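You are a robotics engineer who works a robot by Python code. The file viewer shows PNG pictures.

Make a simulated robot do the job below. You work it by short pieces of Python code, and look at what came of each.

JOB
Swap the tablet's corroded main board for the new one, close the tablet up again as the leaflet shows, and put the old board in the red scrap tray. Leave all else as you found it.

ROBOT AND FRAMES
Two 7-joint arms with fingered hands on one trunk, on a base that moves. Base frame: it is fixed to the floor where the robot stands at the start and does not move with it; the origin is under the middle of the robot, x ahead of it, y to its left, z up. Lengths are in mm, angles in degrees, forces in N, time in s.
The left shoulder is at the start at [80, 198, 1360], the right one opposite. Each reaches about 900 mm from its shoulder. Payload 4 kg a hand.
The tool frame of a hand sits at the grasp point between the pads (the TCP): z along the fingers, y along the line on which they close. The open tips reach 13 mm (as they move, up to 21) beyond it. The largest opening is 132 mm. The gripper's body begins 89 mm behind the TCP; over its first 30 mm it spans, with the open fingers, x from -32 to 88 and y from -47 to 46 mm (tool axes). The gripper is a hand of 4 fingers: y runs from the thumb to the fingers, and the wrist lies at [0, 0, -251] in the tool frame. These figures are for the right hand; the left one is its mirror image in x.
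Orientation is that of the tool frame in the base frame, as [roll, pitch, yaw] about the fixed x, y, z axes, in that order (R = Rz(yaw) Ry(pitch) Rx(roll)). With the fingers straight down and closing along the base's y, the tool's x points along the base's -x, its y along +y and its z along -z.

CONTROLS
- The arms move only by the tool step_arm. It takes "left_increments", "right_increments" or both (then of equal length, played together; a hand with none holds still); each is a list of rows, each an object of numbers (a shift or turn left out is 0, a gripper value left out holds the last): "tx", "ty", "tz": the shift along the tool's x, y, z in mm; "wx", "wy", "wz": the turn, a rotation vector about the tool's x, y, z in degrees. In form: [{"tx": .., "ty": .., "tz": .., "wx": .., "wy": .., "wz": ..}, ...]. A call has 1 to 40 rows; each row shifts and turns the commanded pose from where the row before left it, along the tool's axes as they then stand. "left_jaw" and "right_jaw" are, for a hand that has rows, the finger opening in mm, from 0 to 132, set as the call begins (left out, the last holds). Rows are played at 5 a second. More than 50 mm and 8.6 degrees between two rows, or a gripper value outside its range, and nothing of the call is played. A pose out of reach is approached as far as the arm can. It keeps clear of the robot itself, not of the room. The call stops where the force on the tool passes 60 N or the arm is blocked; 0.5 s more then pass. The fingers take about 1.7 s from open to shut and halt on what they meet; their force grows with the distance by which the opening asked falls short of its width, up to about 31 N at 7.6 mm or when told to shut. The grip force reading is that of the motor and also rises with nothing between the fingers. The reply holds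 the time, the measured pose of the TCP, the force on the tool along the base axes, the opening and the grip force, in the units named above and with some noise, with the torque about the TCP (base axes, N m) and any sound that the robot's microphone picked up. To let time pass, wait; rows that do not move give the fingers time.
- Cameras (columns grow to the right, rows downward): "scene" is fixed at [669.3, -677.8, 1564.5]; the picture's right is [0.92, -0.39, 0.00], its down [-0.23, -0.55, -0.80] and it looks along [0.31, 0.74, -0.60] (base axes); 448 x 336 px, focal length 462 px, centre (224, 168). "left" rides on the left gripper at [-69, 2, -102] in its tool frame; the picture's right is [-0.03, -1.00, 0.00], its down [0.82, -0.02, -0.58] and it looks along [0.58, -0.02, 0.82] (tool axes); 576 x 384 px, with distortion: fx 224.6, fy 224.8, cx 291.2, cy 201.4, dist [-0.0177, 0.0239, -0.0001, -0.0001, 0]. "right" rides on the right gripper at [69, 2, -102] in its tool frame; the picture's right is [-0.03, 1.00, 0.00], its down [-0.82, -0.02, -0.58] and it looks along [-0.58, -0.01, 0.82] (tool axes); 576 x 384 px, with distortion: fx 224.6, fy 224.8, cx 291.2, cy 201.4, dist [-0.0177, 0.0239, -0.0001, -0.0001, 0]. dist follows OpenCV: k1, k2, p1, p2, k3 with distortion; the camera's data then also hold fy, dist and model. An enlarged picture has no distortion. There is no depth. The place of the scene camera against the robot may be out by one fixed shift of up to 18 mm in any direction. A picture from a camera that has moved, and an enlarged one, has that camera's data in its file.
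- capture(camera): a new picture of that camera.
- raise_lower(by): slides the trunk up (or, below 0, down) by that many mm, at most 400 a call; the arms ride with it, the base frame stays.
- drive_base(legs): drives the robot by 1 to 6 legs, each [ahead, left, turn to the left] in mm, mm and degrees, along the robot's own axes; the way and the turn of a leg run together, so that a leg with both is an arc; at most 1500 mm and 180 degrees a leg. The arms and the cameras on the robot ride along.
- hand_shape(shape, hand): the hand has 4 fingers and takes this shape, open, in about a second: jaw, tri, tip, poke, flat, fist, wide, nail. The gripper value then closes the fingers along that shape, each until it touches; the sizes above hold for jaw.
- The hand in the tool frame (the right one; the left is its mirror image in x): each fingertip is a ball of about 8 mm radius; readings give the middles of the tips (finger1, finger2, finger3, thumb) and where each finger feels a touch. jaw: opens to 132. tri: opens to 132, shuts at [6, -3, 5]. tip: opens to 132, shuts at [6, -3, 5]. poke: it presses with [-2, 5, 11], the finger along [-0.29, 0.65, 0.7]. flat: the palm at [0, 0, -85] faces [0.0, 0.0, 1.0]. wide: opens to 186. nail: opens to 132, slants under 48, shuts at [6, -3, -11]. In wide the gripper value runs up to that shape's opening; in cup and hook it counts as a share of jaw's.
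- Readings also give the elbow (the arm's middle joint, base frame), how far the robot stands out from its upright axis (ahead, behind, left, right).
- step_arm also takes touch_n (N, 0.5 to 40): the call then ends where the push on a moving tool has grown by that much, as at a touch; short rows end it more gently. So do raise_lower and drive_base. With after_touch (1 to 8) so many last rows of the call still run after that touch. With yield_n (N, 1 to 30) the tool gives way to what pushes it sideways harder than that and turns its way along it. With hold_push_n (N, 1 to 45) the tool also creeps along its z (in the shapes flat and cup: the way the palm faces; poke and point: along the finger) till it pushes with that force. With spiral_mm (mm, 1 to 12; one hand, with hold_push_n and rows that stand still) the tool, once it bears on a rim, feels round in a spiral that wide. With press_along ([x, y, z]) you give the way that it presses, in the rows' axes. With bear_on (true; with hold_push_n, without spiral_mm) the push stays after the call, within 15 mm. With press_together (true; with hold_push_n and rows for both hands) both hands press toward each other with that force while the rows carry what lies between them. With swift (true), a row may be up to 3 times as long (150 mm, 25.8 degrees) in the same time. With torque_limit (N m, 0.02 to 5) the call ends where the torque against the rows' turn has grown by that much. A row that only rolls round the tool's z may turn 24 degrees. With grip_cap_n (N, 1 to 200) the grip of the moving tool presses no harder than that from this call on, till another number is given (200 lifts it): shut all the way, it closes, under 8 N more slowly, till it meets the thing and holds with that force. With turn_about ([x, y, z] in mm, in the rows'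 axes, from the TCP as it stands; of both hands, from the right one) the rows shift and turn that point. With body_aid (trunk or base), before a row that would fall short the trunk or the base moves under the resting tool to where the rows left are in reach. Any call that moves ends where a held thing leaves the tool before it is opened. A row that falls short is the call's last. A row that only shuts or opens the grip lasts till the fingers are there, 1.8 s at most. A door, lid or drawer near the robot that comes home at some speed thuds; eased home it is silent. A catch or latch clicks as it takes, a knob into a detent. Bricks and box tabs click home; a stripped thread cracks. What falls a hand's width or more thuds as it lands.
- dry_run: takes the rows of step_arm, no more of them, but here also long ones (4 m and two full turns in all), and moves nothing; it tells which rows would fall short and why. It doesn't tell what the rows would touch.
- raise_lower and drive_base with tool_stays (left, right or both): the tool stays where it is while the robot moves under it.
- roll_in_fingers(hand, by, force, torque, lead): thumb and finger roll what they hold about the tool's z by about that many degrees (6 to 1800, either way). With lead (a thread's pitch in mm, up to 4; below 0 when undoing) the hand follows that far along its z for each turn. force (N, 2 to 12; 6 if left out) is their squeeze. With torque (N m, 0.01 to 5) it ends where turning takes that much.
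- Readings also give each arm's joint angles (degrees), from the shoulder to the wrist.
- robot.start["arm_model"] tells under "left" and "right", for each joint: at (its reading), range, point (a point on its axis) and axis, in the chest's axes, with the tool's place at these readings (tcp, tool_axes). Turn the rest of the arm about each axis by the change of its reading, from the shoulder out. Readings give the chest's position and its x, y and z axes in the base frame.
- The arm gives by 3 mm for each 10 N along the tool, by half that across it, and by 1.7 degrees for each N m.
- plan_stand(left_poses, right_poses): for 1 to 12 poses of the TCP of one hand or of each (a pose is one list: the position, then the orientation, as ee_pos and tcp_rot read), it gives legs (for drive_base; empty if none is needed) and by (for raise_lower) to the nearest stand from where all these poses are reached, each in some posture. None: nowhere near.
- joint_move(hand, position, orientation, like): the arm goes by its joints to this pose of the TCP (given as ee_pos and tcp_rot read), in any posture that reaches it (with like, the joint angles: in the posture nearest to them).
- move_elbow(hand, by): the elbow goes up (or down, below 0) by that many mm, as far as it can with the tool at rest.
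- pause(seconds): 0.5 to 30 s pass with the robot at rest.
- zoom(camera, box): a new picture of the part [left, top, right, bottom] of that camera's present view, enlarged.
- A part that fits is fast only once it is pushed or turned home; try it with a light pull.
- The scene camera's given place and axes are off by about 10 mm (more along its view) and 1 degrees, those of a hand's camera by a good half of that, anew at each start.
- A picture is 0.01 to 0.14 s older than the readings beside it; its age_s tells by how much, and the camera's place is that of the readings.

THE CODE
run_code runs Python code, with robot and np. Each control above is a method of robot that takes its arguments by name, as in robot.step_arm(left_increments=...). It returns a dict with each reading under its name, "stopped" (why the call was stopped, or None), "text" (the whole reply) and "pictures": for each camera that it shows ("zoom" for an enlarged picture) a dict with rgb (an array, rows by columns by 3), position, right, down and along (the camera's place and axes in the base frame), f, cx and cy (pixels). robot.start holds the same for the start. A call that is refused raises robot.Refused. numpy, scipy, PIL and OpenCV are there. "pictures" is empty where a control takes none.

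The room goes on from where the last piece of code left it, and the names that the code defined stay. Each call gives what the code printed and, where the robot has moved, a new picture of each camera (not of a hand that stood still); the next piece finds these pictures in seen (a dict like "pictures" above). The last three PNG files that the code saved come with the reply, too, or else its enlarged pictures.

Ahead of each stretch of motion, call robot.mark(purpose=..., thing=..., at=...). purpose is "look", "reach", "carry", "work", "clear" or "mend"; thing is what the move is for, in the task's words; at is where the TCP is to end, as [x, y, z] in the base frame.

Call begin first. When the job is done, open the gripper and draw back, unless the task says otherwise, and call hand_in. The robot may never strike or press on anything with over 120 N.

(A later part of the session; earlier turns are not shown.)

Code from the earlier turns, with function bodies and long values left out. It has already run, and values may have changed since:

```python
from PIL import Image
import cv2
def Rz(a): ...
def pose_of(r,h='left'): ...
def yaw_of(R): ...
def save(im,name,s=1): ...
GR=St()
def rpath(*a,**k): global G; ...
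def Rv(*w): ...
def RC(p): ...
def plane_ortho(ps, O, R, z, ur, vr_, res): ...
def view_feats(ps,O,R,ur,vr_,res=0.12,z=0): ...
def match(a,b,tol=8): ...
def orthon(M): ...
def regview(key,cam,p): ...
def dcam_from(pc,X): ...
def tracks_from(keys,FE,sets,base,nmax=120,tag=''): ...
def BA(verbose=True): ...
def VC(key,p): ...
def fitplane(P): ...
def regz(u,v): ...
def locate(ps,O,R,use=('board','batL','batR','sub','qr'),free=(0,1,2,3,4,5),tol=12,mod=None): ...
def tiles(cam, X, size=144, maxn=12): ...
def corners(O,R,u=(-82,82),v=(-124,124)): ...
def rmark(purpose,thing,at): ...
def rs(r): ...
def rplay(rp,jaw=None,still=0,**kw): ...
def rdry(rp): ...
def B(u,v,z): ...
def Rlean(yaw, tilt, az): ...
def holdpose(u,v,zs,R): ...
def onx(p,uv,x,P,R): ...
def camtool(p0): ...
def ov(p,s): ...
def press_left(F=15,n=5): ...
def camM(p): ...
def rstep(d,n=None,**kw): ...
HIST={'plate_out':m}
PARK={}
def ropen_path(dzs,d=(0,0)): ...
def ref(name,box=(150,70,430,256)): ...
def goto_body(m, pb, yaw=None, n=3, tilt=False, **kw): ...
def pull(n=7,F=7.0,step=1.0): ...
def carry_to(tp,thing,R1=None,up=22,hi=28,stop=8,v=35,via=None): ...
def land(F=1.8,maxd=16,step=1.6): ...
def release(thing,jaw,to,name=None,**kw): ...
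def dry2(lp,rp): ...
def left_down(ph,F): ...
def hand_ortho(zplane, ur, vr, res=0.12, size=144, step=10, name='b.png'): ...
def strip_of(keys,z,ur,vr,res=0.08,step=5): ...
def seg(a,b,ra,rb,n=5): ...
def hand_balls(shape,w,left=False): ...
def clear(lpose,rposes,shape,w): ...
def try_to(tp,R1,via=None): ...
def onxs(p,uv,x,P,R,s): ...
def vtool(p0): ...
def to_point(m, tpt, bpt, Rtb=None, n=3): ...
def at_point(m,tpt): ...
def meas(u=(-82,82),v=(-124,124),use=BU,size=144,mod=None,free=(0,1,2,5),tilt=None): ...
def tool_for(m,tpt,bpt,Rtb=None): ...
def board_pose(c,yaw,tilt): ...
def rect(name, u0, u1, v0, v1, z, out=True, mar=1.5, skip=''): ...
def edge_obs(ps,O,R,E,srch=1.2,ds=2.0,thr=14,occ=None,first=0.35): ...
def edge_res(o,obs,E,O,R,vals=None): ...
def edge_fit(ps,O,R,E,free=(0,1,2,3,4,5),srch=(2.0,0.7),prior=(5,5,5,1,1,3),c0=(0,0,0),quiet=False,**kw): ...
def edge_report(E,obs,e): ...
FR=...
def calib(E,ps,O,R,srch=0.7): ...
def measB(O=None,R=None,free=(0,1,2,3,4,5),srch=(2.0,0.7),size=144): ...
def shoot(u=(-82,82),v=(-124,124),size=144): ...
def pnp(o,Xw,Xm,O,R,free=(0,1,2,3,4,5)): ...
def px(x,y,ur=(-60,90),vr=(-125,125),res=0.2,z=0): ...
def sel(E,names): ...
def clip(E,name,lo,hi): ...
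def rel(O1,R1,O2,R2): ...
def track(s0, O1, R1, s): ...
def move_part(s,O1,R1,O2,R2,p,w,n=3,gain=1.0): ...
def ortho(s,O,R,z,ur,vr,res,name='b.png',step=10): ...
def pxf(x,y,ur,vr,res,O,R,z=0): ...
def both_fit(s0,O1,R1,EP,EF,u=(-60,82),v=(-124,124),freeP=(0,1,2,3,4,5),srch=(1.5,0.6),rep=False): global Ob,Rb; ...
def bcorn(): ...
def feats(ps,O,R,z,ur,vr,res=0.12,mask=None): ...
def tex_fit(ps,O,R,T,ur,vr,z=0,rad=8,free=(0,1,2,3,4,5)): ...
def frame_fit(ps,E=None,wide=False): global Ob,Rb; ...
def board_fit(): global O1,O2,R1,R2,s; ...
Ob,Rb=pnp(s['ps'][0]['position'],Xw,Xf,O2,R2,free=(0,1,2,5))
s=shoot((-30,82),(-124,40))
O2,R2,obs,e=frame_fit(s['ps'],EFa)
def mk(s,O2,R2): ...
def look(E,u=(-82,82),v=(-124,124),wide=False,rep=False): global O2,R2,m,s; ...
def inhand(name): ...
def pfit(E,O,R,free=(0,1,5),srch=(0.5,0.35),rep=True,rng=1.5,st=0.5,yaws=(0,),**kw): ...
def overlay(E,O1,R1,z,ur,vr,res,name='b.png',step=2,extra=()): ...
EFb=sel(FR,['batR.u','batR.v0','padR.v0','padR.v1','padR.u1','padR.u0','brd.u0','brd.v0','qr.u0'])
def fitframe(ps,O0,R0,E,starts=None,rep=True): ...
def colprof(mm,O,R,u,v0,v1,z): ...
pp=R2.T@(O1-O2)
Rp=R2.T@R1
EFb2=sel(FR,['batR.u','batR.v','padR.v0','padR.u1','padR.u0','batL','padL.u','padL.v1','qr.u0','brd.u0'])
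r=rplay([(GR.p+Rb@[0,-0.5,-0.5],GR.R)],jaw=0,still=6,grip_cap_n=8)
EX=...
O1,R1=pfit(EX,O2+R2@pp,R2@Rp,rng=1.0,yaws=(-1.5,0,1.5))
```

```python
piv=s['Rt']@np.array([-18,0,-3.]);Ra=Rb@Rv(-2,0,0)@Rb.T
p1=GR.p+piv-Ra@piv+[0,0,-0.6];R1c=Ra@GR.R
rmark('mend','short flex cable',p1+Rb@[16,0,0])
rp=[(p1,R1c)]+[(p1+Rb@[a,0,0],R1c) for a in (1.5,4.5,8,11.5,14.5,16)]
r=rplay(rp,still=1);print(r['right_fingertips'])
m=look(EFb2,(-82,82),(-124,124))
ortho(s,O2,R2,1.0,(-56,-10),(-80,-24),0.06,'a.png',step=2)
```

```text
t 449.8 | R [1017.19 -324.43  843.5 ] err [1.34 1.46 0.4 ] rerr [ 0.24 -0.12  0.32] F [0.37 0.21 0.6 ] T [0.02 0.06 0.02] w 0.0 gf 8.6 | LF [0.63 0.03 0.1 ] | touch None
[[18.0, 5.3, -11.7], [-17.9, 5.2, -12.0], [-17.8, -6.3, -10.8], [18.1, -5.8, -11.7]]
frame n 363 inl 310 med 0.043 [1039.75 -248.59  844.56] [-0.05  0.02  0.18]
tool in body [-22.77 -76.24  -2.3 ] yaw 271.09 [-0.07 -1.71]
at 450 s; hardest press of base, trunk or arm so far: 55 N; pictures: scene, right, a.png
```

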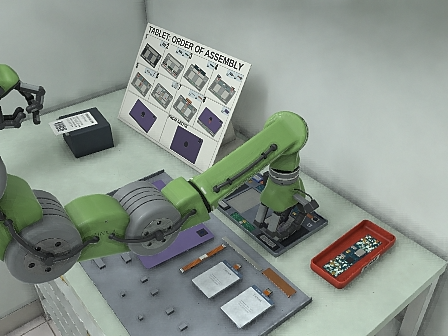

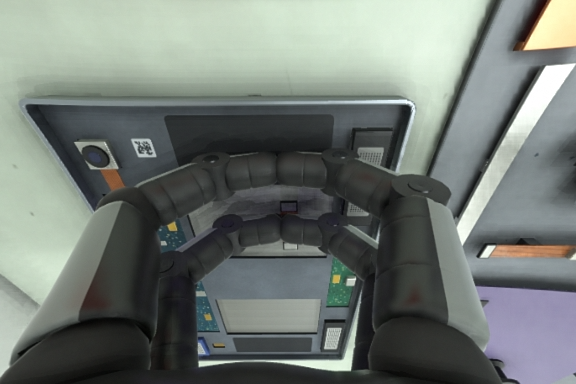

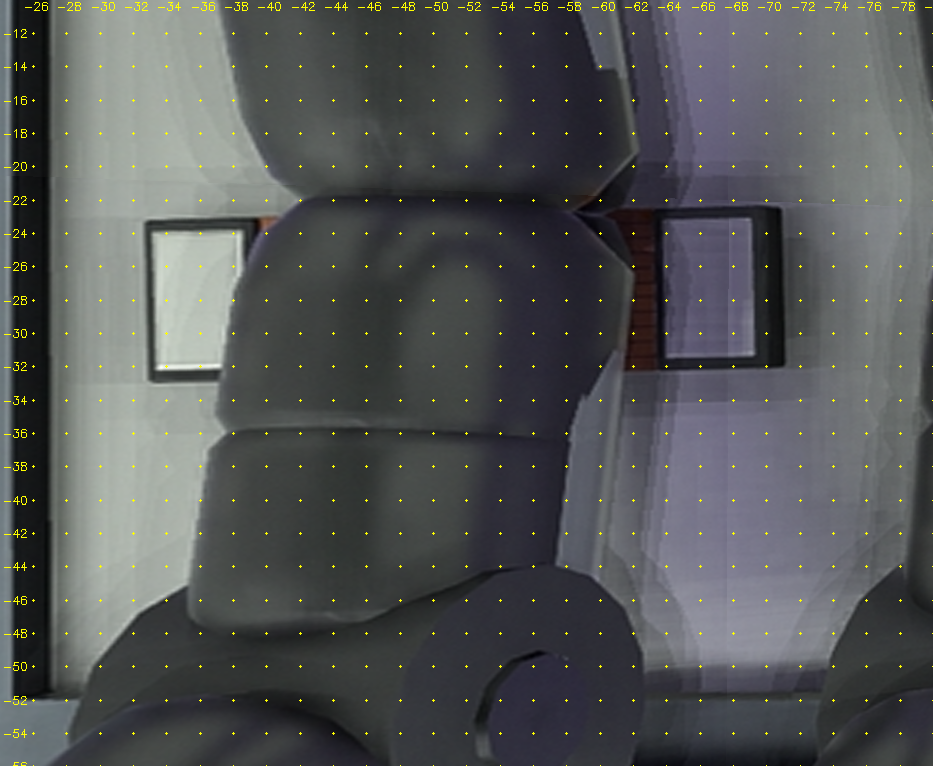

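```python
p0=GR.p.copy();d=Rb@[-4.75,0.4,0]
rmark('reach','short flex cable',p0+d+[0,0,0.8])
r=rplay([(p0+[0,0,2.5],GR.R),(p0+[0,0,4.5],GR.R)])
r=rplay([(p0+d*a+[0,0,h],GR.R) for a,h in [(0.3,5),(0.7,5),(1,4.5),(1,3),(1,1.6),(1,0.8)]],jaw=9,still=1);print(r['right_fingertips'])
m=look(EFb2,(-82,82),(-124,124))
O1,R1=pfit(EX,O2+R2@[-27.5,-50.8,2.15],R2@Rz(1),rng=1.0);print('tool in part',R1.T@(s['P']-O1),'rear pair',R1.T@(s['P']+s['Rt']@[-18,0,0]-O1))
overlay(EX,O1,R1,1.0,(-46,-10),(-80,-24),0.05,'a.png')
```

```text
t 450.5 | R [1015.9  -325.73  847.9 ] err [0.05 0.16 0.3 ] rerr [ 0.15 -0.22  0.12] F [-1.03 -0.34 -0.2 ] T [-0.01  0.    0.  ] w 0.0 gf 8.0 | LF [ 0.03  0.1  -0.4 ] | touch None
t 452.1 | R [1011.11 -325.03  844.5 ] err [0.01 0.48 0.6 ] rerr [ 0.14 -0.12  0.22] F [ 0.66  0.13 -0.7 ] T [ 0.02 -0.01 -0.03] w 8.5 gf 0.1 | LF [-0.84  0.34  0.4 ] | touch None
[[18.8, 12.3, -11.5], [-17.7, 11.9, -10.9], [-18.0, -13.2, -11.5], [18.0, -13.7, -10.8]]
frame n 389 inl 317 med 0.039 [1039.58 -248.41  845.33] [0.04 0.03 0.23]
tool in body [-28.1  -76.68  -1.46] yaw 271.03 [ 0.01 -1.79]
part inl [np.int64(89), np.int64(89), np.int64(89), np.int64(89), np.int64(76), np.int64(74), np.int64(74), np.int64(57)] of 92
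n.v0:+0.04(8) n.v1:+0.01(8) n.u0:+0.04(5) n.u1:-0.24(5) f.v0:+0.01(8) f.v1:-0.06(8) f.u0:+0.06(5) f.u1:+0.03(5) f.v00:-0.01(8) b.v1:-0.01(6) x.n.u0o:-0.08(6) x.n.u1o:+0.02(6) x.f.u0o:-0.06(7) x.f.u1o:+0.00(7)
part in body [-27.73 -50.67   2.15] rot [-0.    0.    1.12]
tool in part [ -0.88 -26.    -3.61] rear pair [-0.85 -8.   -4.17]
at 452 s; hardest press of base, trunk or arm so far: 55 N; pictures: scene, right, a.png
```

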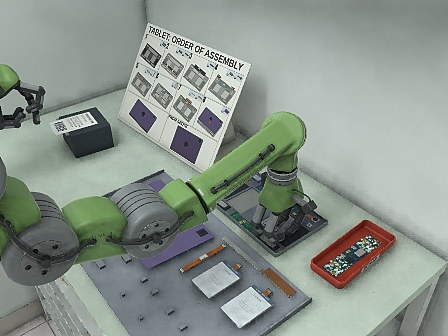

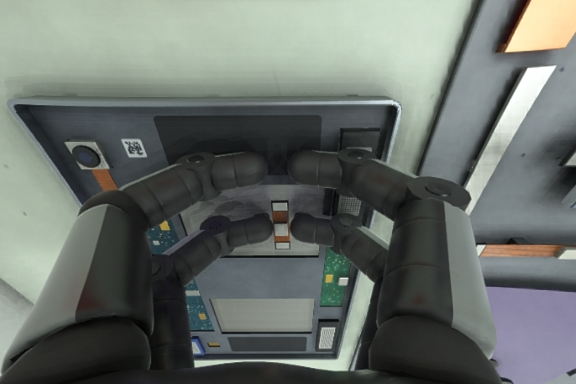

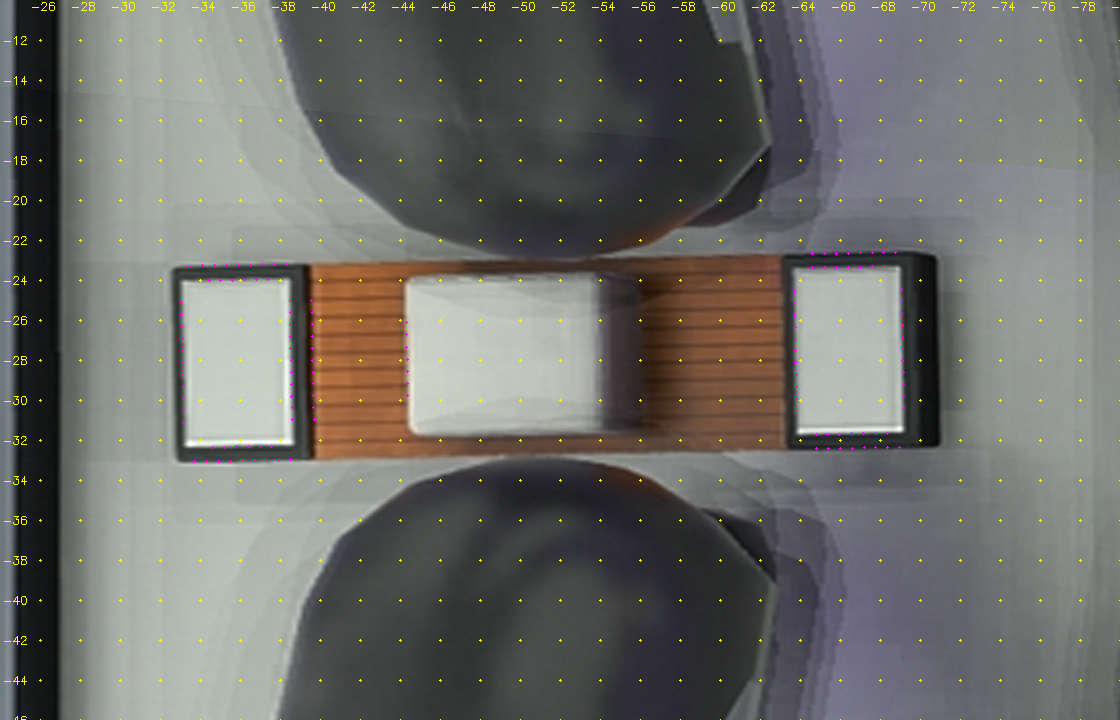

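```python
pp=R2.T@(O1-O2);Rp=R2.T@R1
r=rplay([(GR.p+Rb@[0.2,1.9,-0.15],GR.R)],still=1)
m=look(EFb2,(-82,82),(-124,124));Oq=O2+R2@pp;Rq=R2@Rp;q=Rq.T@(s['P']+s['Rt']@[-18,0,0]-Oq);print('rear pair',q)
if -7.0<q[1]<-5.4 and -4.9<q[2]<-3.85:
    r=rplay([],jaw=0,still=6,grip_cap_n=8);print(r['right_fingertips'])
    m=look(EFb2,(-82,82),(-124,124))
    O1,R1=pfit(EX,O2+R2@pp,R2@Rp,rng=1.0,yaws=(-1.5,0,1.5));print('rear pair',R1.T@(s['P']+s['Rt']@[-18,0,0]-O1))
    overlay(EX,O1,R1,1.0,(-46,-10),(-80,-24),0.05,'a.png')
```

```text
t 452.7 | R [1011.2  -322.46  844.  ] err [-0.09  1.15  0.25] rerr [ 0.14 -0.12  0.22] F [-1.17  0.64 -0.7 ] T [ 0.    0.   -0.01] w 8.5 gf 0.1 | LF [ 0.21 -0.37 -0.2 ] | touch None
frame n 374 inl 314 med 0.045 [1040.58 -248.76  844.7 ] [ 0.07 -0.04  0.19]
tool in body [-27.75 -74.04  -1.72] yaw 271.05 [-0.03 -1.78]
rear pair [-0.45 -5.38 -4.44]
at 453 s; hardest press of base, trunk or arm so far: 55 N; pictures: scene, 2143_zoom.png, 2144_zoom.png, 2145_zoom.png
```

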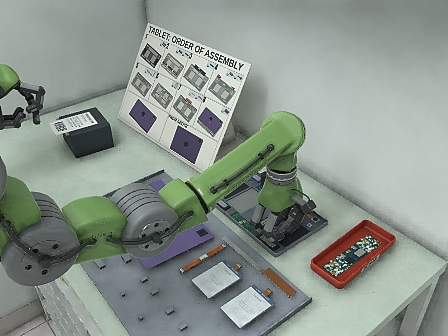

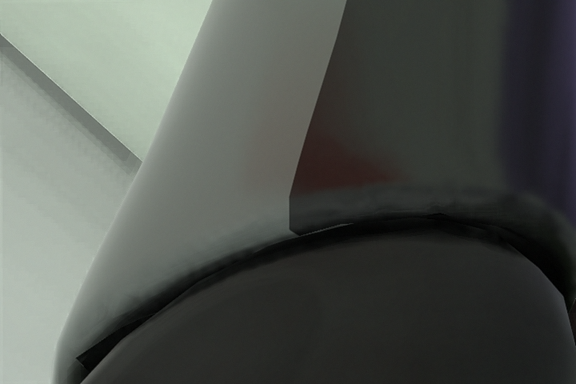

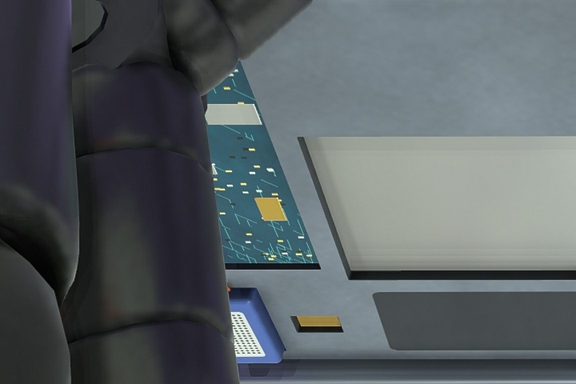

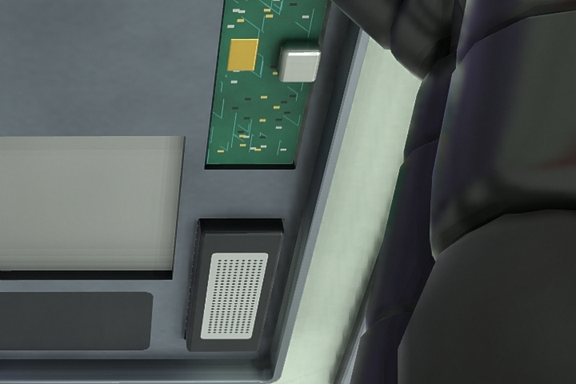

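```python
r=rplay([(GR.p+Rb@[0,-0.5,0],GR.R)],jaw=0,still=6,grip_cap_n=8);print(r['right_fingertips'])
m=look(EFb2,(-82,82),(-124,124))
O1,R1=pfit(EX,O2+R2@pp,R2@Rp,rng=1.0,yaws=(-1.5,0,1.5));print('rear pair',R1.T@(s['P']+s['Rt']@[-18,0,0]-O1))
overlay(EX,O1,R1,1.0,(-46,-10),(-80,-24),0.05,'a.png')
```

```text
t 454.5 | R [1011.2  -322.46  844.5 ] err [-0.09  1.65  0.75] rerr [ 0.24 -0.12  0.22] F [ 0.13 -0.12  1.48] T [ 0.01 -0.   -0.01] w 0.3 gf 8.4 | LF [ 0.04 -0.12  0.21] | touch [None, [-22.0, 3.9, -2.7], [-21.1, -4.0, -2.7], None]
[[17.3, 5.9, -12.8], [-17.5, 8.9, -9.9], [-18.5, -9.0, -10.5], [18.0, -5.8, -11.5]]
frame n 355 inl 322 med 0.042 [1040.46 -248.85  844.77] [ 0.05 -0.02  0.19]
tool in body [-27.75 -74.02  -1.36] yaw 271.04 [ 0.01 -1.71]
part inl [np.int64(92), np.int64(92), np.int64(78), np.int64(76), np.int64(76), np.int64(74), np.int64(73), np.int64(71)] of 92
n.v0:+0.04(8) n.v1:+0.01(8) n.u0:+0.04(5) n.u1:-0.01(5) f.v0:+0.00(8) f.v1:-0.06(8) f.u0:+0.06(5) f.u1:+0.01(5) f.v00:-0.01(8) b.v1:-0.01(6) x.n.u0o:-0.02(6) x.n.u1o:-0.00(6) x.f.u0o:-0.05(7) x.f.u1o:-0.00(7)
part in body [-28.22 -50.68   2.15] rot [-0.    0.    1.04]
rear pair [ 0.05 -5.35 -4.05]
at 455 s; hardest press of base, trunk or arm so far: 55 N; pictures: scene, right, a.png
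```

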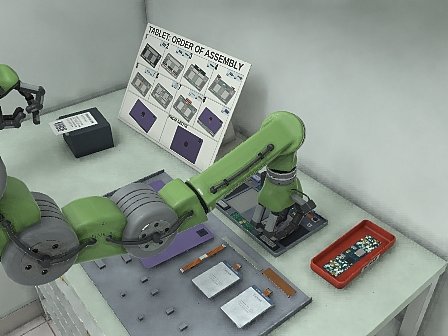

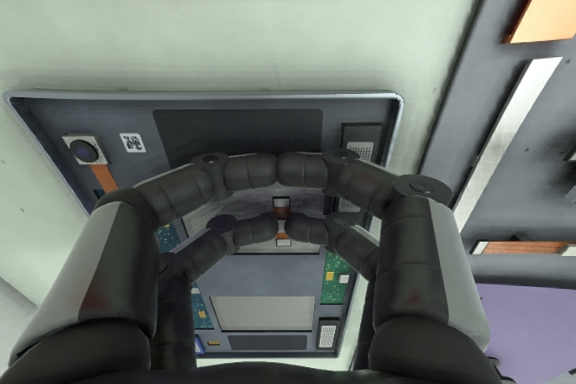

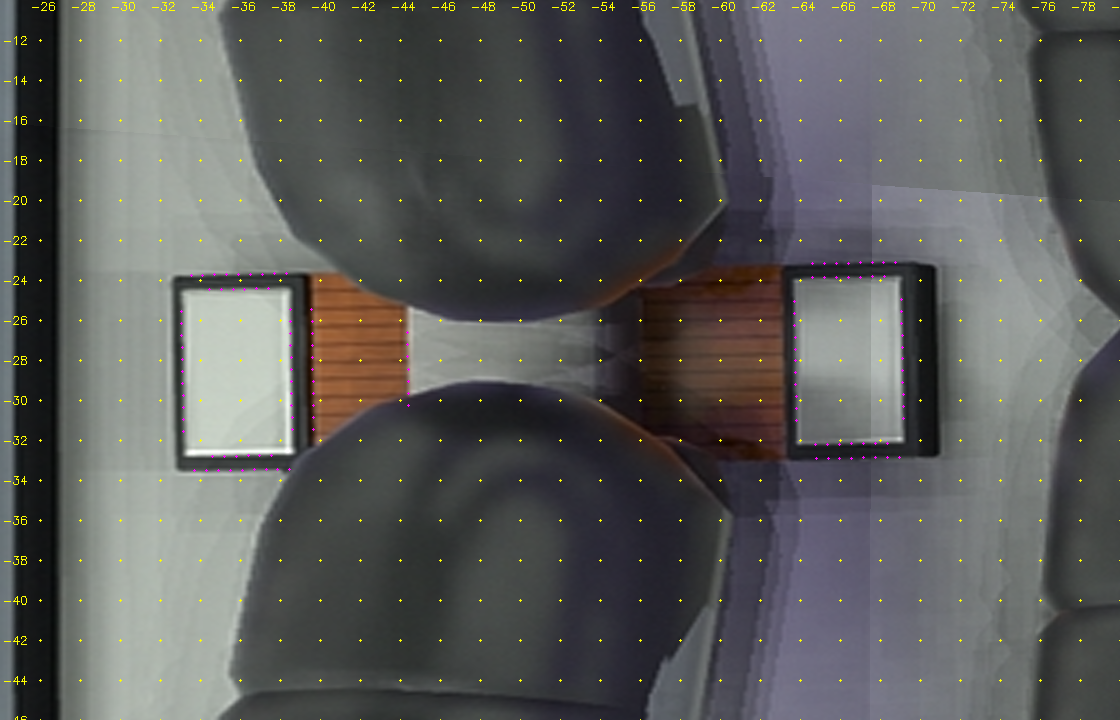

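```python
sg,Og,Rg=s,O1.copy(),R1.copy()
tp=move_part(s,O1,R1,O2,R2,(44,85.6,7.5),(0,-1.5,0),n=1)[0]
rp=rpath([GR.p+[0,0,16],tp[0]+[0,0,9],tp[0]],R1=tp[1],v=26,rnd=10,rot=(0.1,0.9));print(len(rp))
rmark('carry','short flex cable',tp[0]-[0,0,4.2])
r=rplay(rp,still=1);print(r['right_fingertips'])
EFq2=sel(FR,['batL','brd.u0','brd.u1','padL.u','padL.v1','batR.v1','batR.u'])
m=look(EFq2,(-82,82),(-60,124),wide=True,rep=True)
O1,R1=track(sg,Og,Rg,s);rel(O1,R1,O2,R2)
O1,R1=pfit(EX,O1,R1,free=(0,1,2,3,5),prior=(5,5,0.2,1,1,3),rng=1.0);print('rear pair',R1.T@(s['P']+s['Rt']@[-18,0,0]-O1))
overlay(EX,O1,R1,0,(32,66),(58,120),0.055,'a.png')
```

```text
tool step [ 71.43 136.51   5.5 ] [ 0.02 -1.5  -1.04]
9
t 456.7 | R [1084.04 -186.69  847.4 ] err [ 1.32  0.91 -1.84] rerr [-0.27 -0.12  0.21] F [ 0.77 -0.21  0.1 ] T [-0.02  0.03  0.02] w 0.3 gf 8.1 | LF [-0.4  -0.31 -0.4 ] | touch [None, [-20.1, 4.2, -3.1], [-21.7, -3.6, -3.0], None]
[[17.3, 5.9, -12.8], [-17.5, 8.9, -9.9], [-18.5, -9.0, -10.5], [18.0, -5.8, -11.5]]
frame n 196 inl 176 med 0.012 [1041.05 -249.19  845.6 ] [ 0.15 -0.07  0.12]
batL.u0:+0.00(26) batL.u1:+0.03(18) batL.v0:-0.01(41) batL.v1:+0.05(18) brd.u0:-0.01(35) brd.u1:-0.00(35) padL.u0:-0.03(2) padL.u1:-0.01(11) padL.v1:-0.01(10)
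tool in body [44.43 62.05  2.35] yaw 269.95 [ 1.33 -2.21]
part in body [44.3  85.42  5.67] rot [-0.49 -1.36 -0.01]
part inl [np.int64(81), np.int64(74), np.int64(73), np.int64(68), np.int64(60), np.int64(59), np.int64(57), np.int64(54)] of 92
n.v0:-0.00(8) n.v1:+0.02(8) n.u0:+0.02(5) n.u1:-0.02(5) f.v0:-0.01(8) f.v1:+0.00(8) f.u0:+0.03(5) f.u1:-0.01(5) f.v00:+0.01(8) b.v1:-0.01(6) x.n.u0o:-0.15(6) x.n.u1o:+0.06(6) x.f.u0o:-0.09(7) x.f.u1o:+0.08(7)
part in body [44.34 85.32  5.71] rot [-0.76 -1.36 -0.12]
rear pair [ 0.02 -5.23 -4.12]
at 457 s; hardest press of base, trunk or arm so far: 55 N; pictures: scene, right, a.png
```

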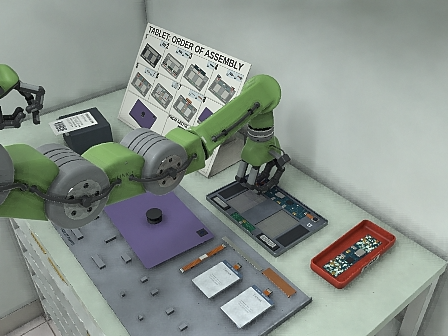

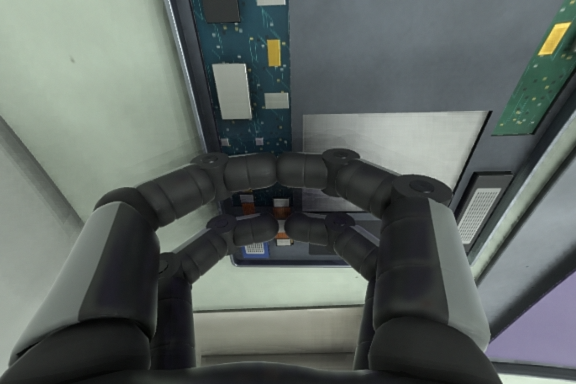

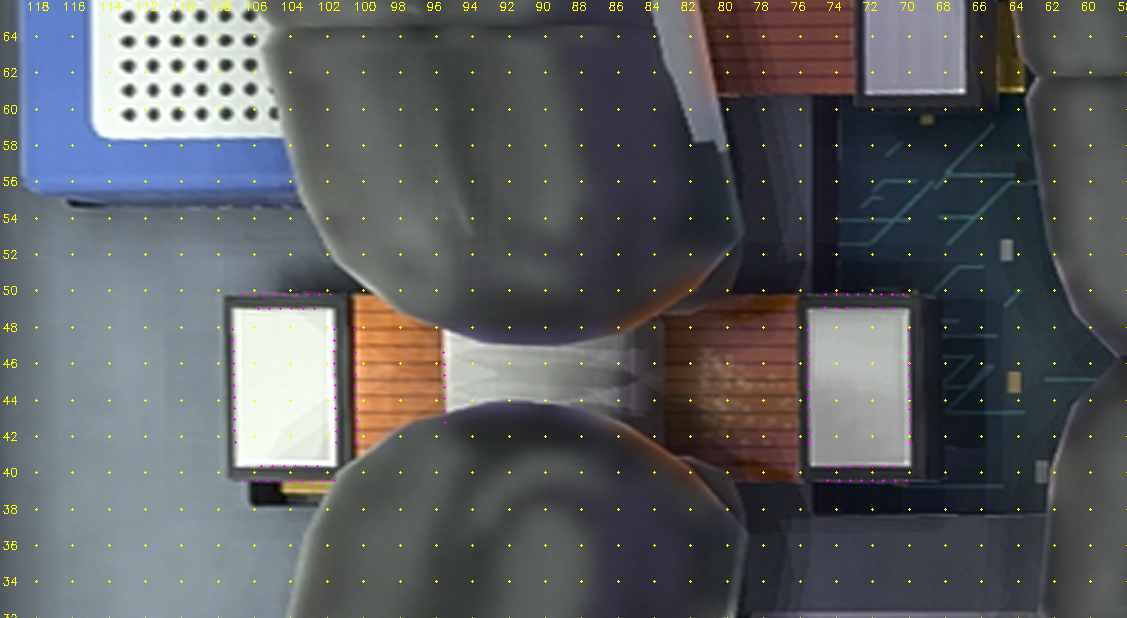

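```python
sg,Og,Rg=s,O1.copy(),R1.copy()
d=Rb@[-0.35,0.6,-2.2]
r=rplay([(GR.p+d*[a,a,b],GR.R) for a,b in [(0.7,0.1),(1,0.4),(1,0.75),(1,1)]],still=1);print(r['right_fingertips'])
m=look(EFq2,(-82,82),(-60,124))
O1,R1=track(sg,Og,Rg,s);rel(O1,R1,O2,R2)
O1,R1=pfit(EX,O1,R1,free=(0,1,2,3,5),prior=(5,5,0.2,1,1,3),rng=1.0);print('rear pair',R1.T@(s['P']+s['Rt']@[-18,0,0]-O1))
overlay(EX,O1,R1,0,(32,66),(58,120),0.055,'a.png')
```

```text
t 457.8 | R [1082.06 -185.2   846.1 ] err [-0.31  1.79 -0.94] rerr [-0.07 -0.22  0.11] F [ 0.1  -0.03 -0.3 ] T [-0.01  0.01 -0.01] w 0.3 gf 7.8 | LF [-0.05 -0.92  0.5 ] | touch [None, [-20.9, 3.8, -2.8], [-20.8, -4.6, -3.0], None]
[[17.3, 5.9, -12.8], [-17.5, 8.9, -9.9], [-18.5, -9.0, -10.5], [18.0, -5.8, -11.5]]
frame n 191 inl 177 med 0.015 [1040.8  -249.08  846.14] [ 0.07 -0.08  0.18]
tool in body [43.47 62.79  1.  ] yaw 269.96 [ 1.39 -2.13]
part in body [43.38 86.06  4.39] rot [-0.67 -1.42 -0.11]
part inl [np.int64(80), np.int64(74), np.int64(72), np.int64(66), np.int64(58), np.int64(58), np.int64(50), np.int64(42)] of 92
n.v0:+0.01(8) n.v1:+0.00(8) n.u0:+0.07(5) n.u1:-0.02(5) f.v0:+0.01(8) f.v1:-0.01(8) f.u0:+0.05(5) f.u1:-0.02(5) f.v00:-0.01(8) b.v1:-0.00(6) x.n.u0o:-0.09(6) x.n.u1o:+0.15(6) x.f.u0o:-0.12(7) x.f.u1o:+0.06(7)
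part in body [43.34 85.63  4.9 ] rot [-1.05 -1.42 -0.2 ]
rear pair [ 0.05 -4.76 -4.66]
at 458 s; hardest press of base, trunk or arm so far: 55 N; pictures: scene, a.png
```

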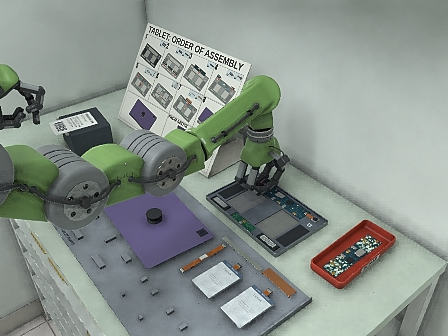

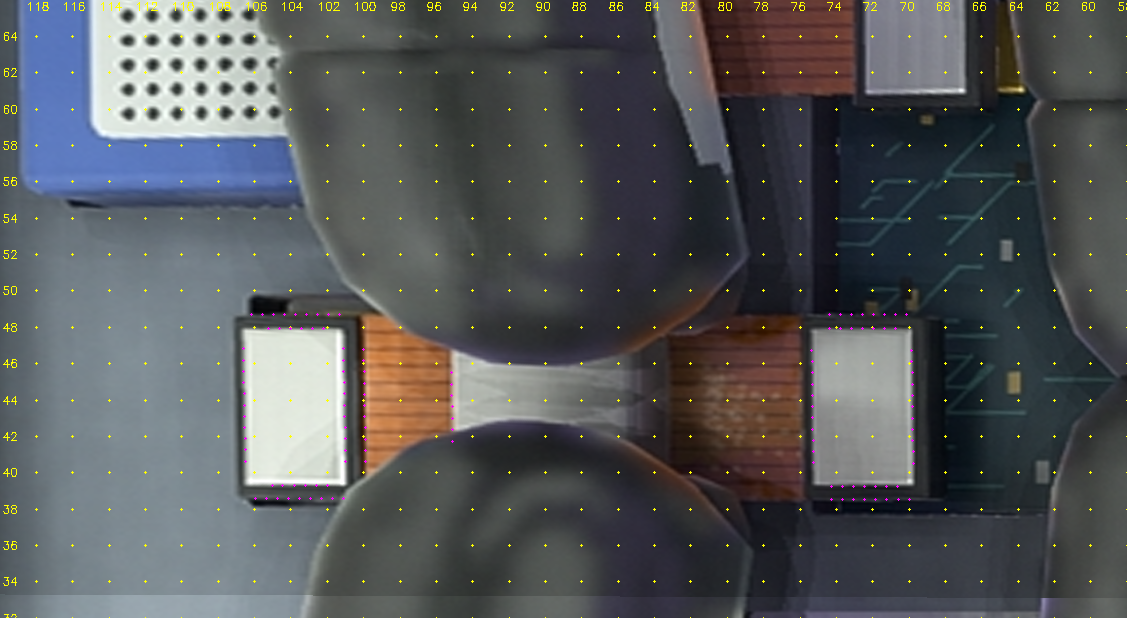

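```python
rmark('work','short flex cable',GR.p+[0.5,0,-1.2])
d=Rb@[0.55,-0.05,-2.4]
r=rplay([(GR.p+d*[a,a,b],GR.R) for a,b in [(0.7,0.15),(1,0.45),(1,0.75),(1,1)]],still=1);print(r['right_fingertips'])
m=look(EFq2,(-82,82),(-60,124))
O1,R1=track(sg,Og,Rg,s);rel(O1,R1,O2,R2)
O1,R1=pfit(EX,O2+R2@[43.9,86,3.3],R2,free=(0,1,3,5),rng=1.0);print('rear pair',R1.T@(s['P']+s['Rt']@[-18,0,0]-O1))
overlay(EX,O1,R1,0,(32,66),(58,120),0.055,'a.png')
```

```text
t 458.9 | R [1084.39 -186.16  846.3 ] err [1.47 0.88 1.66] rerr [-0.17 -0.32  0.31] F [-0.02  1.04  2.6 ] T [ 0.1  -0.03  0.  ] w 0.3 gf 7.7 | LF [-0.42 -0.4   0.2 ] | touch [None, [-20.4, 4.0, -3.0], [-22.2, -6.0, -2.6], None]
[[17.3, 5.9, -12.8], [-17.5, 8.9, -9.9], [-18.5, -9.0, -10.5], [18.0, -5.8, -11.5]]
frame n 200 inl 175 med 0.013 [1040.67 -249.09  846.39] [ 0.06 -0.12  0.12]
tool in body [44.5 62.8  0.2] yaw 269.92 [ 1.53 -1.99]
part in body [44.41 86.06  3.64] rot [-0.54 -1.55 -0.15]
part inl [np.int64(69), np.int64(67), np.int64(67), np.int64(66), np.int64(64), np.int64(43), np.int64(41), np.int64(40)] of 92
n.v0:+0.01(8) n.v1:-0.01(8) n.u0:-0.01(5) n.u1:+0.01(5) f.v0:-0.01(8) f.v1:-0.01(8) f.u0:-0.00(5) f.u1:+0.02(5) f.v00:-0.00(8) b.v1:-0.02(6) x.n.u0o:-0.15(6) x.n.u1o:+0.12(6) x.f.u0o:-0.10(7) x.f.u1o:+0.14(7)
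part in body [44.47 86.4   3.3 ] rot [ 0.07 -0.   -0.07]
rear pair [ 0.06 -5.61 -3.72]
at 459 s; hardest press of base, trunk or arm so far: 55 N; pictures: scene, a.png
```

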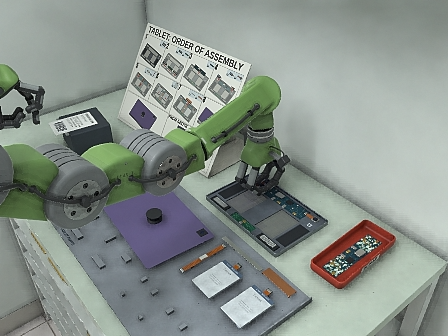

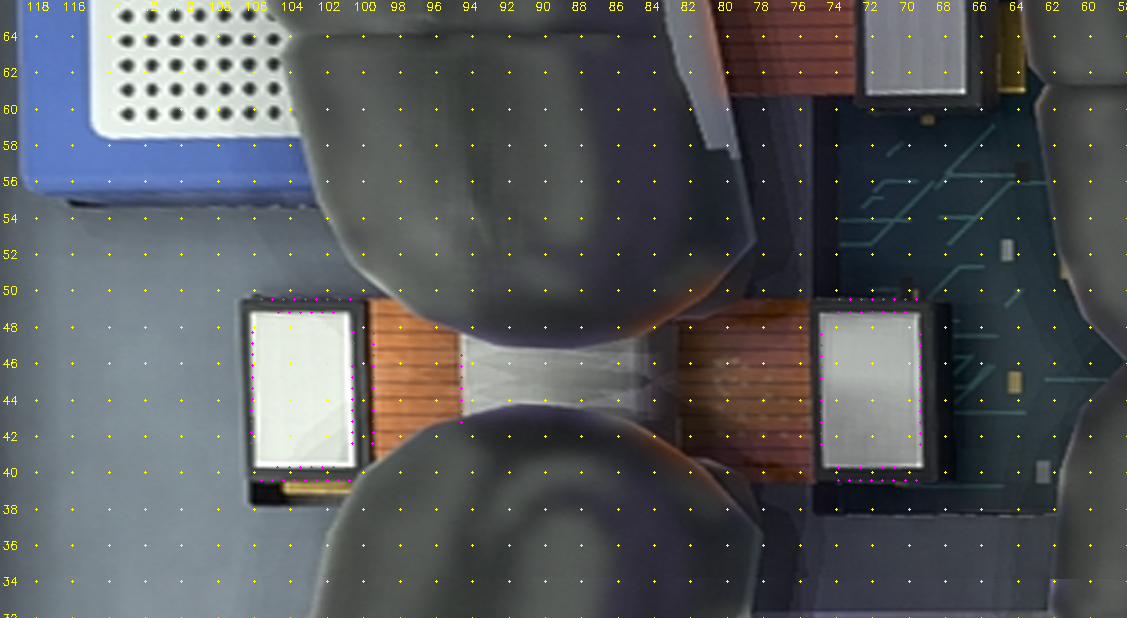

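```python
d=Rb@[-0.35,0,-1.8]
r=rplay([(GR.p+d*[a,a,b],GR.R) for a,b in [(1,0.33),(1,0.66),(1,1)]],still=1);print(r['right_fingertips'])
m=look(EFq2,(-82,82),(-60,124))
O1,R1=track(sg,Og,Rg,s);rel(O1,R1,O2,R2)
O1,R1=pfit(EX,O2+R2@[44.2,86,3.3],R2,free=(0,1,3,5),rng=1.0);print('rear pair',R1.T@(s['P']+s['Rt']@[-18,0,0]-O1))
overlay(EX,O1,R1,0,(32,66),(58,120),0.055,'a.png')
```

```text
t 459.8 | R [1084.12 -186.4   846.1 ] err [1.55 0.65 3.26] rerr [-0.07 -0.32  0.31] F [-0.49 -0.28  4.4 ] T [ 0.09 -0.04  0.  ] w 0.5 gf 7.8 | LF [ 0.18 -0.47 -0.1 ] | touch [None, [-21.0, 4.2, -3.7], [-22.7, -7.0, -3.8], None]
   ! heard: snap
[[17.3, 5.9, -12.8], [-17.5, 8.9, -9.9], [-18.5, -9.0, -10.5], [18.0, -5.8, -11.5]]
frame n 194 inl 173 med 0.013 [1039.8  -248.29  844.97] [ 0.13 -0.05  0.08]
tool in body [44.09 62.51  0.01] yaw 269.97 [ 1.59 -1.87]
part in body [43.98 85.76  3.5 ] rot [-0.42 -1.61 -0.1 ]
part inl [np.int64(73), np.int64(72), np.int64(65), np.int64(61), np.int64(61), np.int64(55), np.int64(46), np.int64(43)] of 92
n.v0:-0.02(8) n.v1:+0.03(8) n.u0:+0.01(5) n.u1:+0.01(5) f.v0:-0.02(8) f.v1:+0.01(8) f.u0:-0.00(5) f.u1:+0.02(5) f.v00:+0.00(8) b.v1:-0.01(6) x.n.u0o:-0.19(6) x.n.u1o:+0.10(6) x.f.u0o:-0.29(7) x.f.u1o:+0.08(7)
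part in body [44.01 86.04  3.3 ] rot [-0.03 -0.   -0.04]
rear pair [ 0.1  -5.54 -3.88]
at 460 s; hardest press of base, trunk or arm so far: 55 N; pictures: scene, a.png
```

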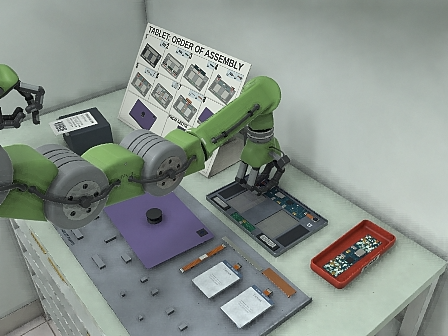

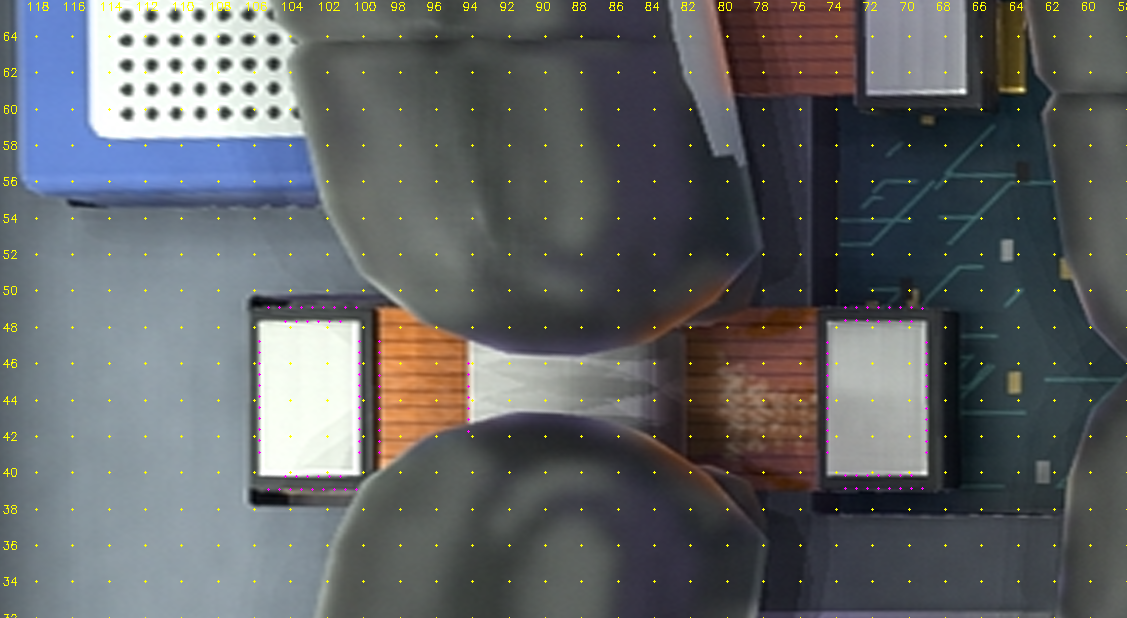

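```python
print(PARK['lflex'][0],yaw_of(PARK['lflex'][1]),PARK['lflex'][1][:2,2]*57.3,pose_of(HIST['lflex_park']['r'],'right')[0])
for k in ['lflex_hover','lflex_grip']:
    mm=HIST[k];print(k,mm['pb'],yaw_of(mm['Rb']),mm['Rb'][:2,2]*57.3)
p0=GR.p.copy();rmark('clear','short flex cable',p0+[0,0,14])
r=rplay([(p0+[0,0,h],GR.R) for h in (1.3,2.6,3.4,4.6,8)],jaw=6)
tp=PARK['lflex'][0].copy();Rl=PARK['lflex'][1]
rmark('reach','long flex cable',tp)
rp=rpath([GR.p+[-6,-3,22],tp+[10,4,30],tp+[0,0,11]],R1=Rl,v=36,rnd=16,rot=(0.05,0.9));rdry(rp)
r=rplay(rp,jaw=16,still=1);print(r['right_fingertips'])
ps,P,Rt=hand_ortho(853,(-70,70),(-45,10),res=0.1,step=5)
mm=HIST['lflex_hover'];ortho(mm,mm['O'],mm['R'],1.5,(-78,62),(-27,28),0.1,'a.png',step=5)
save(robot.capture(camera='right')['pictures']['right'],'c.png',2)
```

```text
[ 838.24 -267.33  852.2 ] 270.6916715236704 [-0.5  2. ] [ 838.24 -267.33  852.2 ]
lflex_hover [-1.69 14.63 13.69] 268.4226882047942 [0.04 0.17]
lflex_grip [-8.27 17.47 -0.32] 269.6230560202846 [-0.53  0.13]
t 461.2 | R [1081.86 -186.29  850.7 ] err [-0.71  0.75 -0.14] rerr [-0.17 -0.22  0.31] F [ 0.1  -0.75 -0.7 ] T [ 0.02 -0.01  0.01] w 5.8 gf 0.2 | LF [-0.34 -0.11  0.  ] | touch None
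11 every row is in reach
t 464.2 | R [ 837.56 -267.56  861.7 ] err [-0.69 -0.23 -1.5 ] rerr [-0.   -0.28  0.3 ] F [ 0.07 -0.12  0.3 ] T [0. 0. 0.] w 15.0 gf 0.0 | LF [ 0.58 -0.16  0.3 ] | touch None
[[18.4, 15.5, -11.4], [-18.3, 15.8, -11.0], [-17.6, -15.8, -9.9], [18.3, -16.6, -11.0]]
tool [ 838.99 -267.56  860.49] yaw 270.96
at 464 s; hardest press of base, trunk or arm so far: 55 N; pictures: scene, right, b.png, a.png, c.png
```

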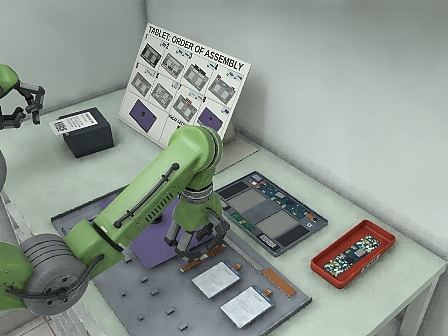

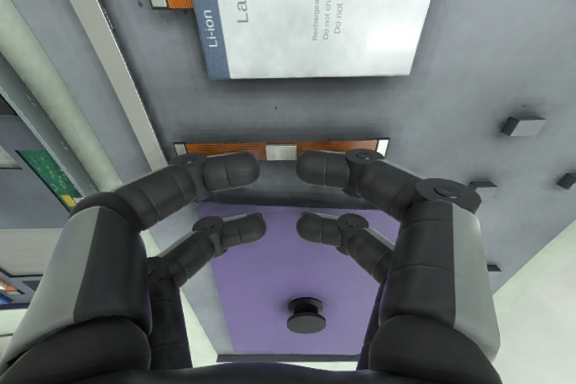

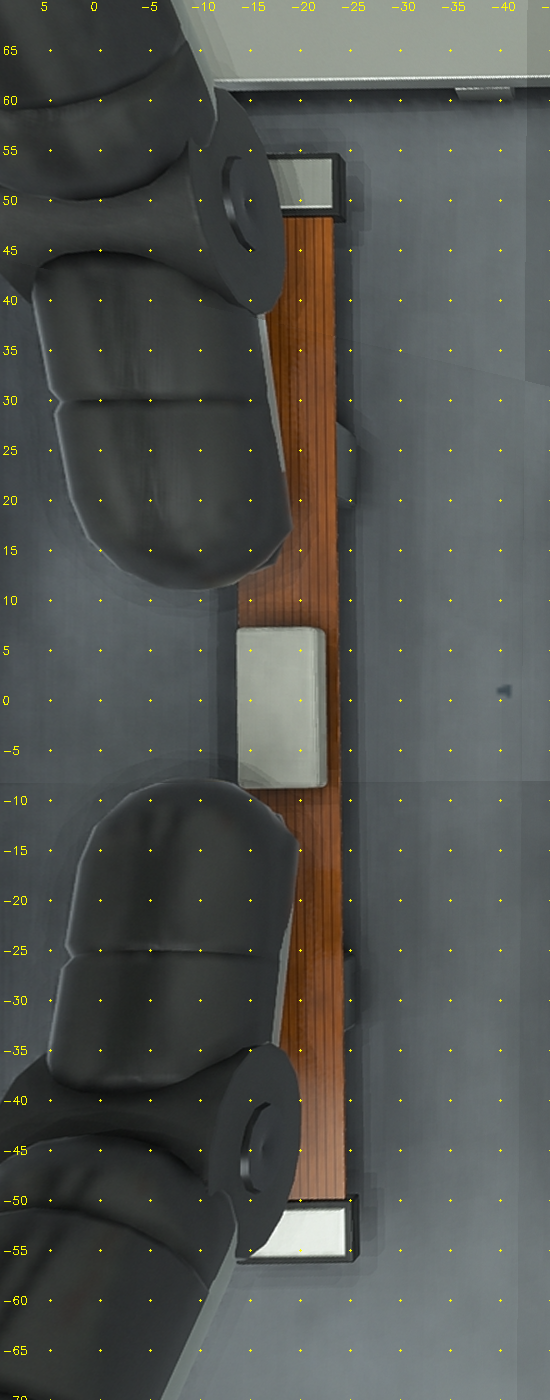

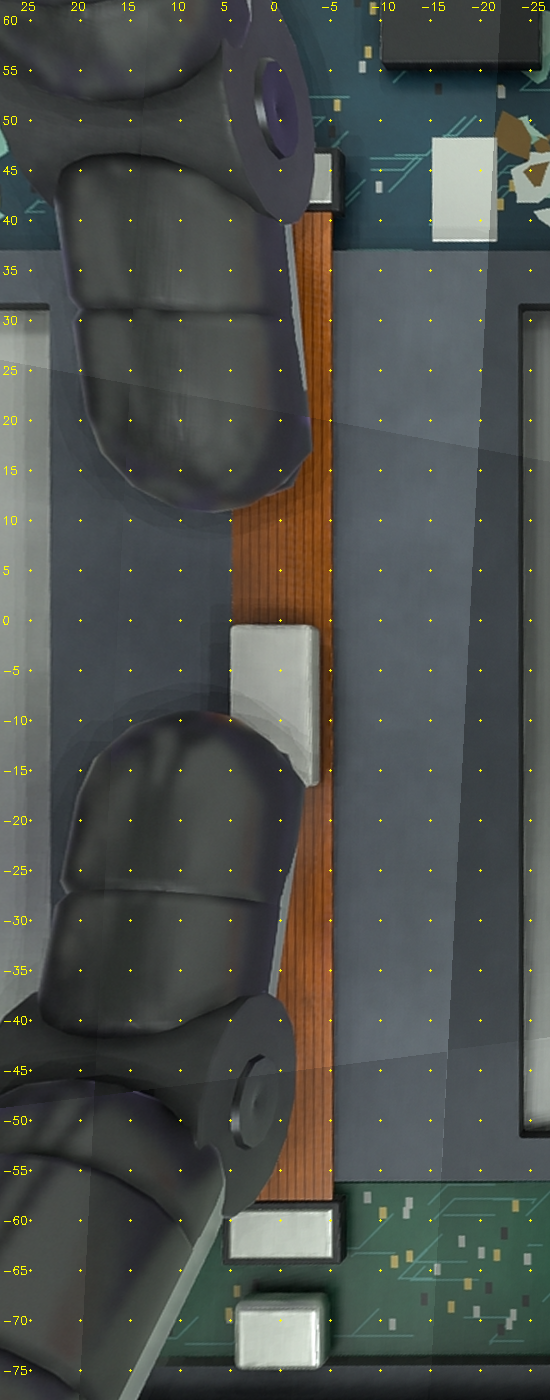

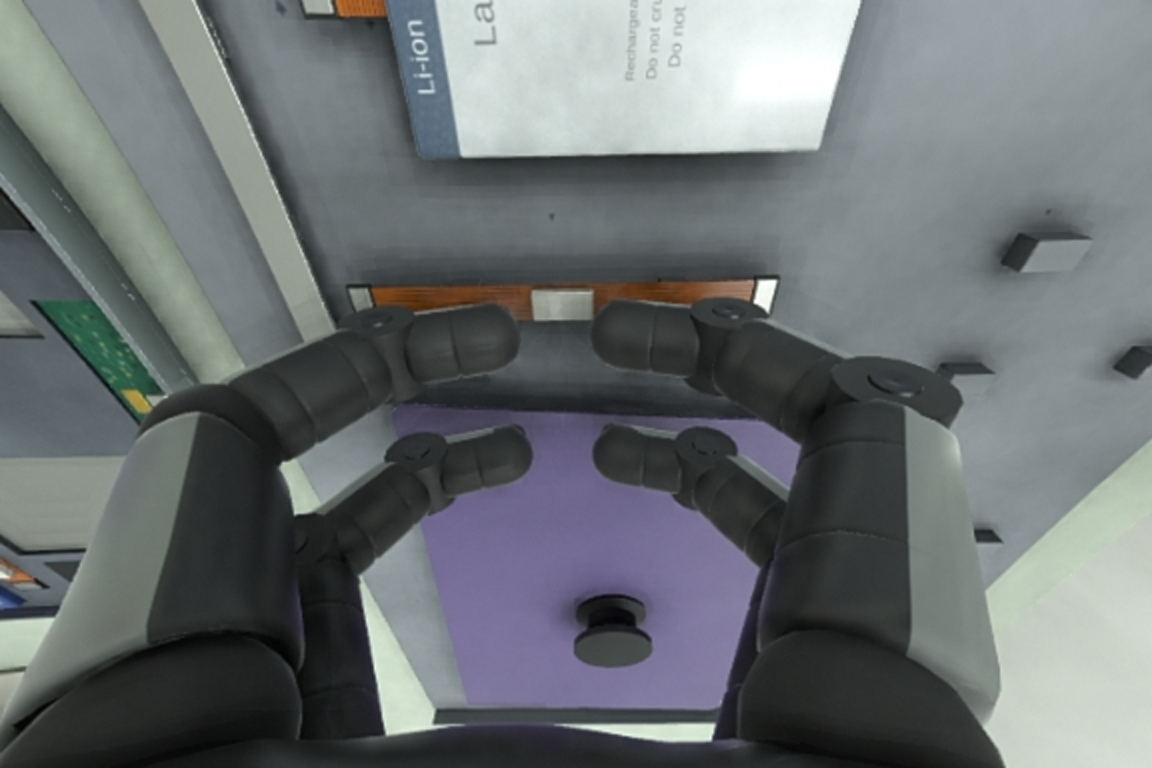

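```python
for k in ['lflex_hover','lflex_grip']:
    mm=HIST[k];mm['Oe'],mm['Re']=fitframe(mm['ps'],mm['O'],mm['R'],sel(FR,['batR','padR.u','padR.v1','brd.u0','brd.v0','sub.u1','sub.v0','batL.v0']),rep=False);print(k,mm['Re'].T@(mm['P']-mm['Oe']))
mm=HIST['lflex_hover'];Os=mm['Oe']+mm['Re']@[-8.5,0,3.15]
EL=[('n.u0',0,-55.3,-4.6,-2.2,-1.75,-1),('n.u1',0,-50.3,-4.6,-2.2,-1.75,1),('n.v0',1,-5.1,-54.5,-51,-1.75,-1),
    ('f.u0',0,50.2,-4.6,-3.2,-1.75,-1),('f.u1',0,55.2,-4.6,-3.2,-1.75,1),('f.v0',1,-5.0,51,54.5,-1.75,-1),
    ('b.u1',0,8,-2.5,3,0,1),('b.v1',1,4.0,-1.5,3,0,1),('x.v0a',1,-4.6,-48,-12,-2.8,-1),('x.v0b',1,-4.6,12,48,-2.8,-1)]
EL=calib(EL,mm['ps'],Os,mm['Re'],srch=0.5)
mm=HIST['lflex_grip'];Os=mm['Oe']+mm['Re']@[-8.5,0,3.15]
O,R,obs,e=edge_fit(mm['ps'],Os,mm['Re'],EL,free=(0,1,2,4,5),srch=(0.5,0.35),ds=0.8,thr=6);edge_report(EL,obs,e);rel(O,R,mm['Oe'],mm['Re'])
def shoot_at(O,R,u,v,size=144):
    full,ts=tiles('right',corners(O,R,u,v),size=size);ps=[RC(t) for t in ts];P,Rt=vtool(ts[0]);return dict(ps=ps,P=P,Rt=Rt,full=RC(full))
s=dict(ps=ps,P=P,Rt=Rt)
O2,R2=np.r_[P[:2],853.0],np.eye(3)
O1,R1=pfit(EL,np.array([P[0]-0.7,P[1]-18.4,854.0]),Rz(0.7),free=(0,1,2,4,5),rng=1.0)
print('tool in part',R1.T@(P-O1),yaw_of(R1.T@Rt),(R1.T@Rt)[:2,2]*57.3)
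overlay(EL,O1,R1,0,(-60,60),(-35,-5),0.08,'a.png',step=5)
im=cv2.rotate(np.array(Image.open('a.png')),cv2.ROTATE_90_CLOCKWISE);save(im,'a.png')
```

```text
inl 167 179
lflex_hover [-1.56 14.42 13.72]
inl 170 184
lflex_grip [-8.64 17.36 -0.51]
n.u0 -55.30->-55.25 sd 0.01; n.u1 -50.30->-50.67 sd 0.03; n.v0 -5.10->-5.28 sd 0.01; f.u0 50.20->50.38 sd 0.00; f.u1 55.20->55.31 sd 0.01; f.v0 -5.00->-5.36 sd 0.00; b.u1 8.00->7.97 sd 0.01; b.v1 4.00->3.93 sd 0.01; x.v0a -4.60->-4.90 sd 0.03; x.v0b -4.60->-5.08 sd 0.10; 
edges n 106 inl 91 med 0.068 [1023.63 -238.41  848.41] [-0.    1.09  3.38]
n.u0:-0.03(3) n.u1:+0.14(3) n.v0:+0.13(5) f.u0:-0.08(2) f.u1:+0.03(2) f.v0:-0.08(5) b.u1:-0.00(2) b.v1:+0.03(6) x.v0a:-0.07(32) x.v0b:+0.01(46)
part in body [-7.92 -0.11  3.3 ] rot [0.06 1.23 0.9 ]
part inl [np.int64(113), np.int64(111), np.int64(109), np.int64(105), np.int64(102), np.int64(102), np.int64(94), np.int64(40)] of 117
n.u0:-0.01(3) n.u1:+0.02(3) n.v0:-0.15(5) f.u0:+0.01(2) f.u1:-0.00(2) f.v0:-0.07(3) b.u1:+0.00(7) x.v0a:-0.01(46) x.v0b:+0.02(46)
part in body [ -0.83 -17.21   0.87] rot [-0.   -0.05  0.88]
tool in part [ 1.1  17.19  6.62] 270.08116360409656 [-0.32  1.94]
at 464 s; hardest press of base, trunk or arm so far: 55 N; pictures: a.png
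```

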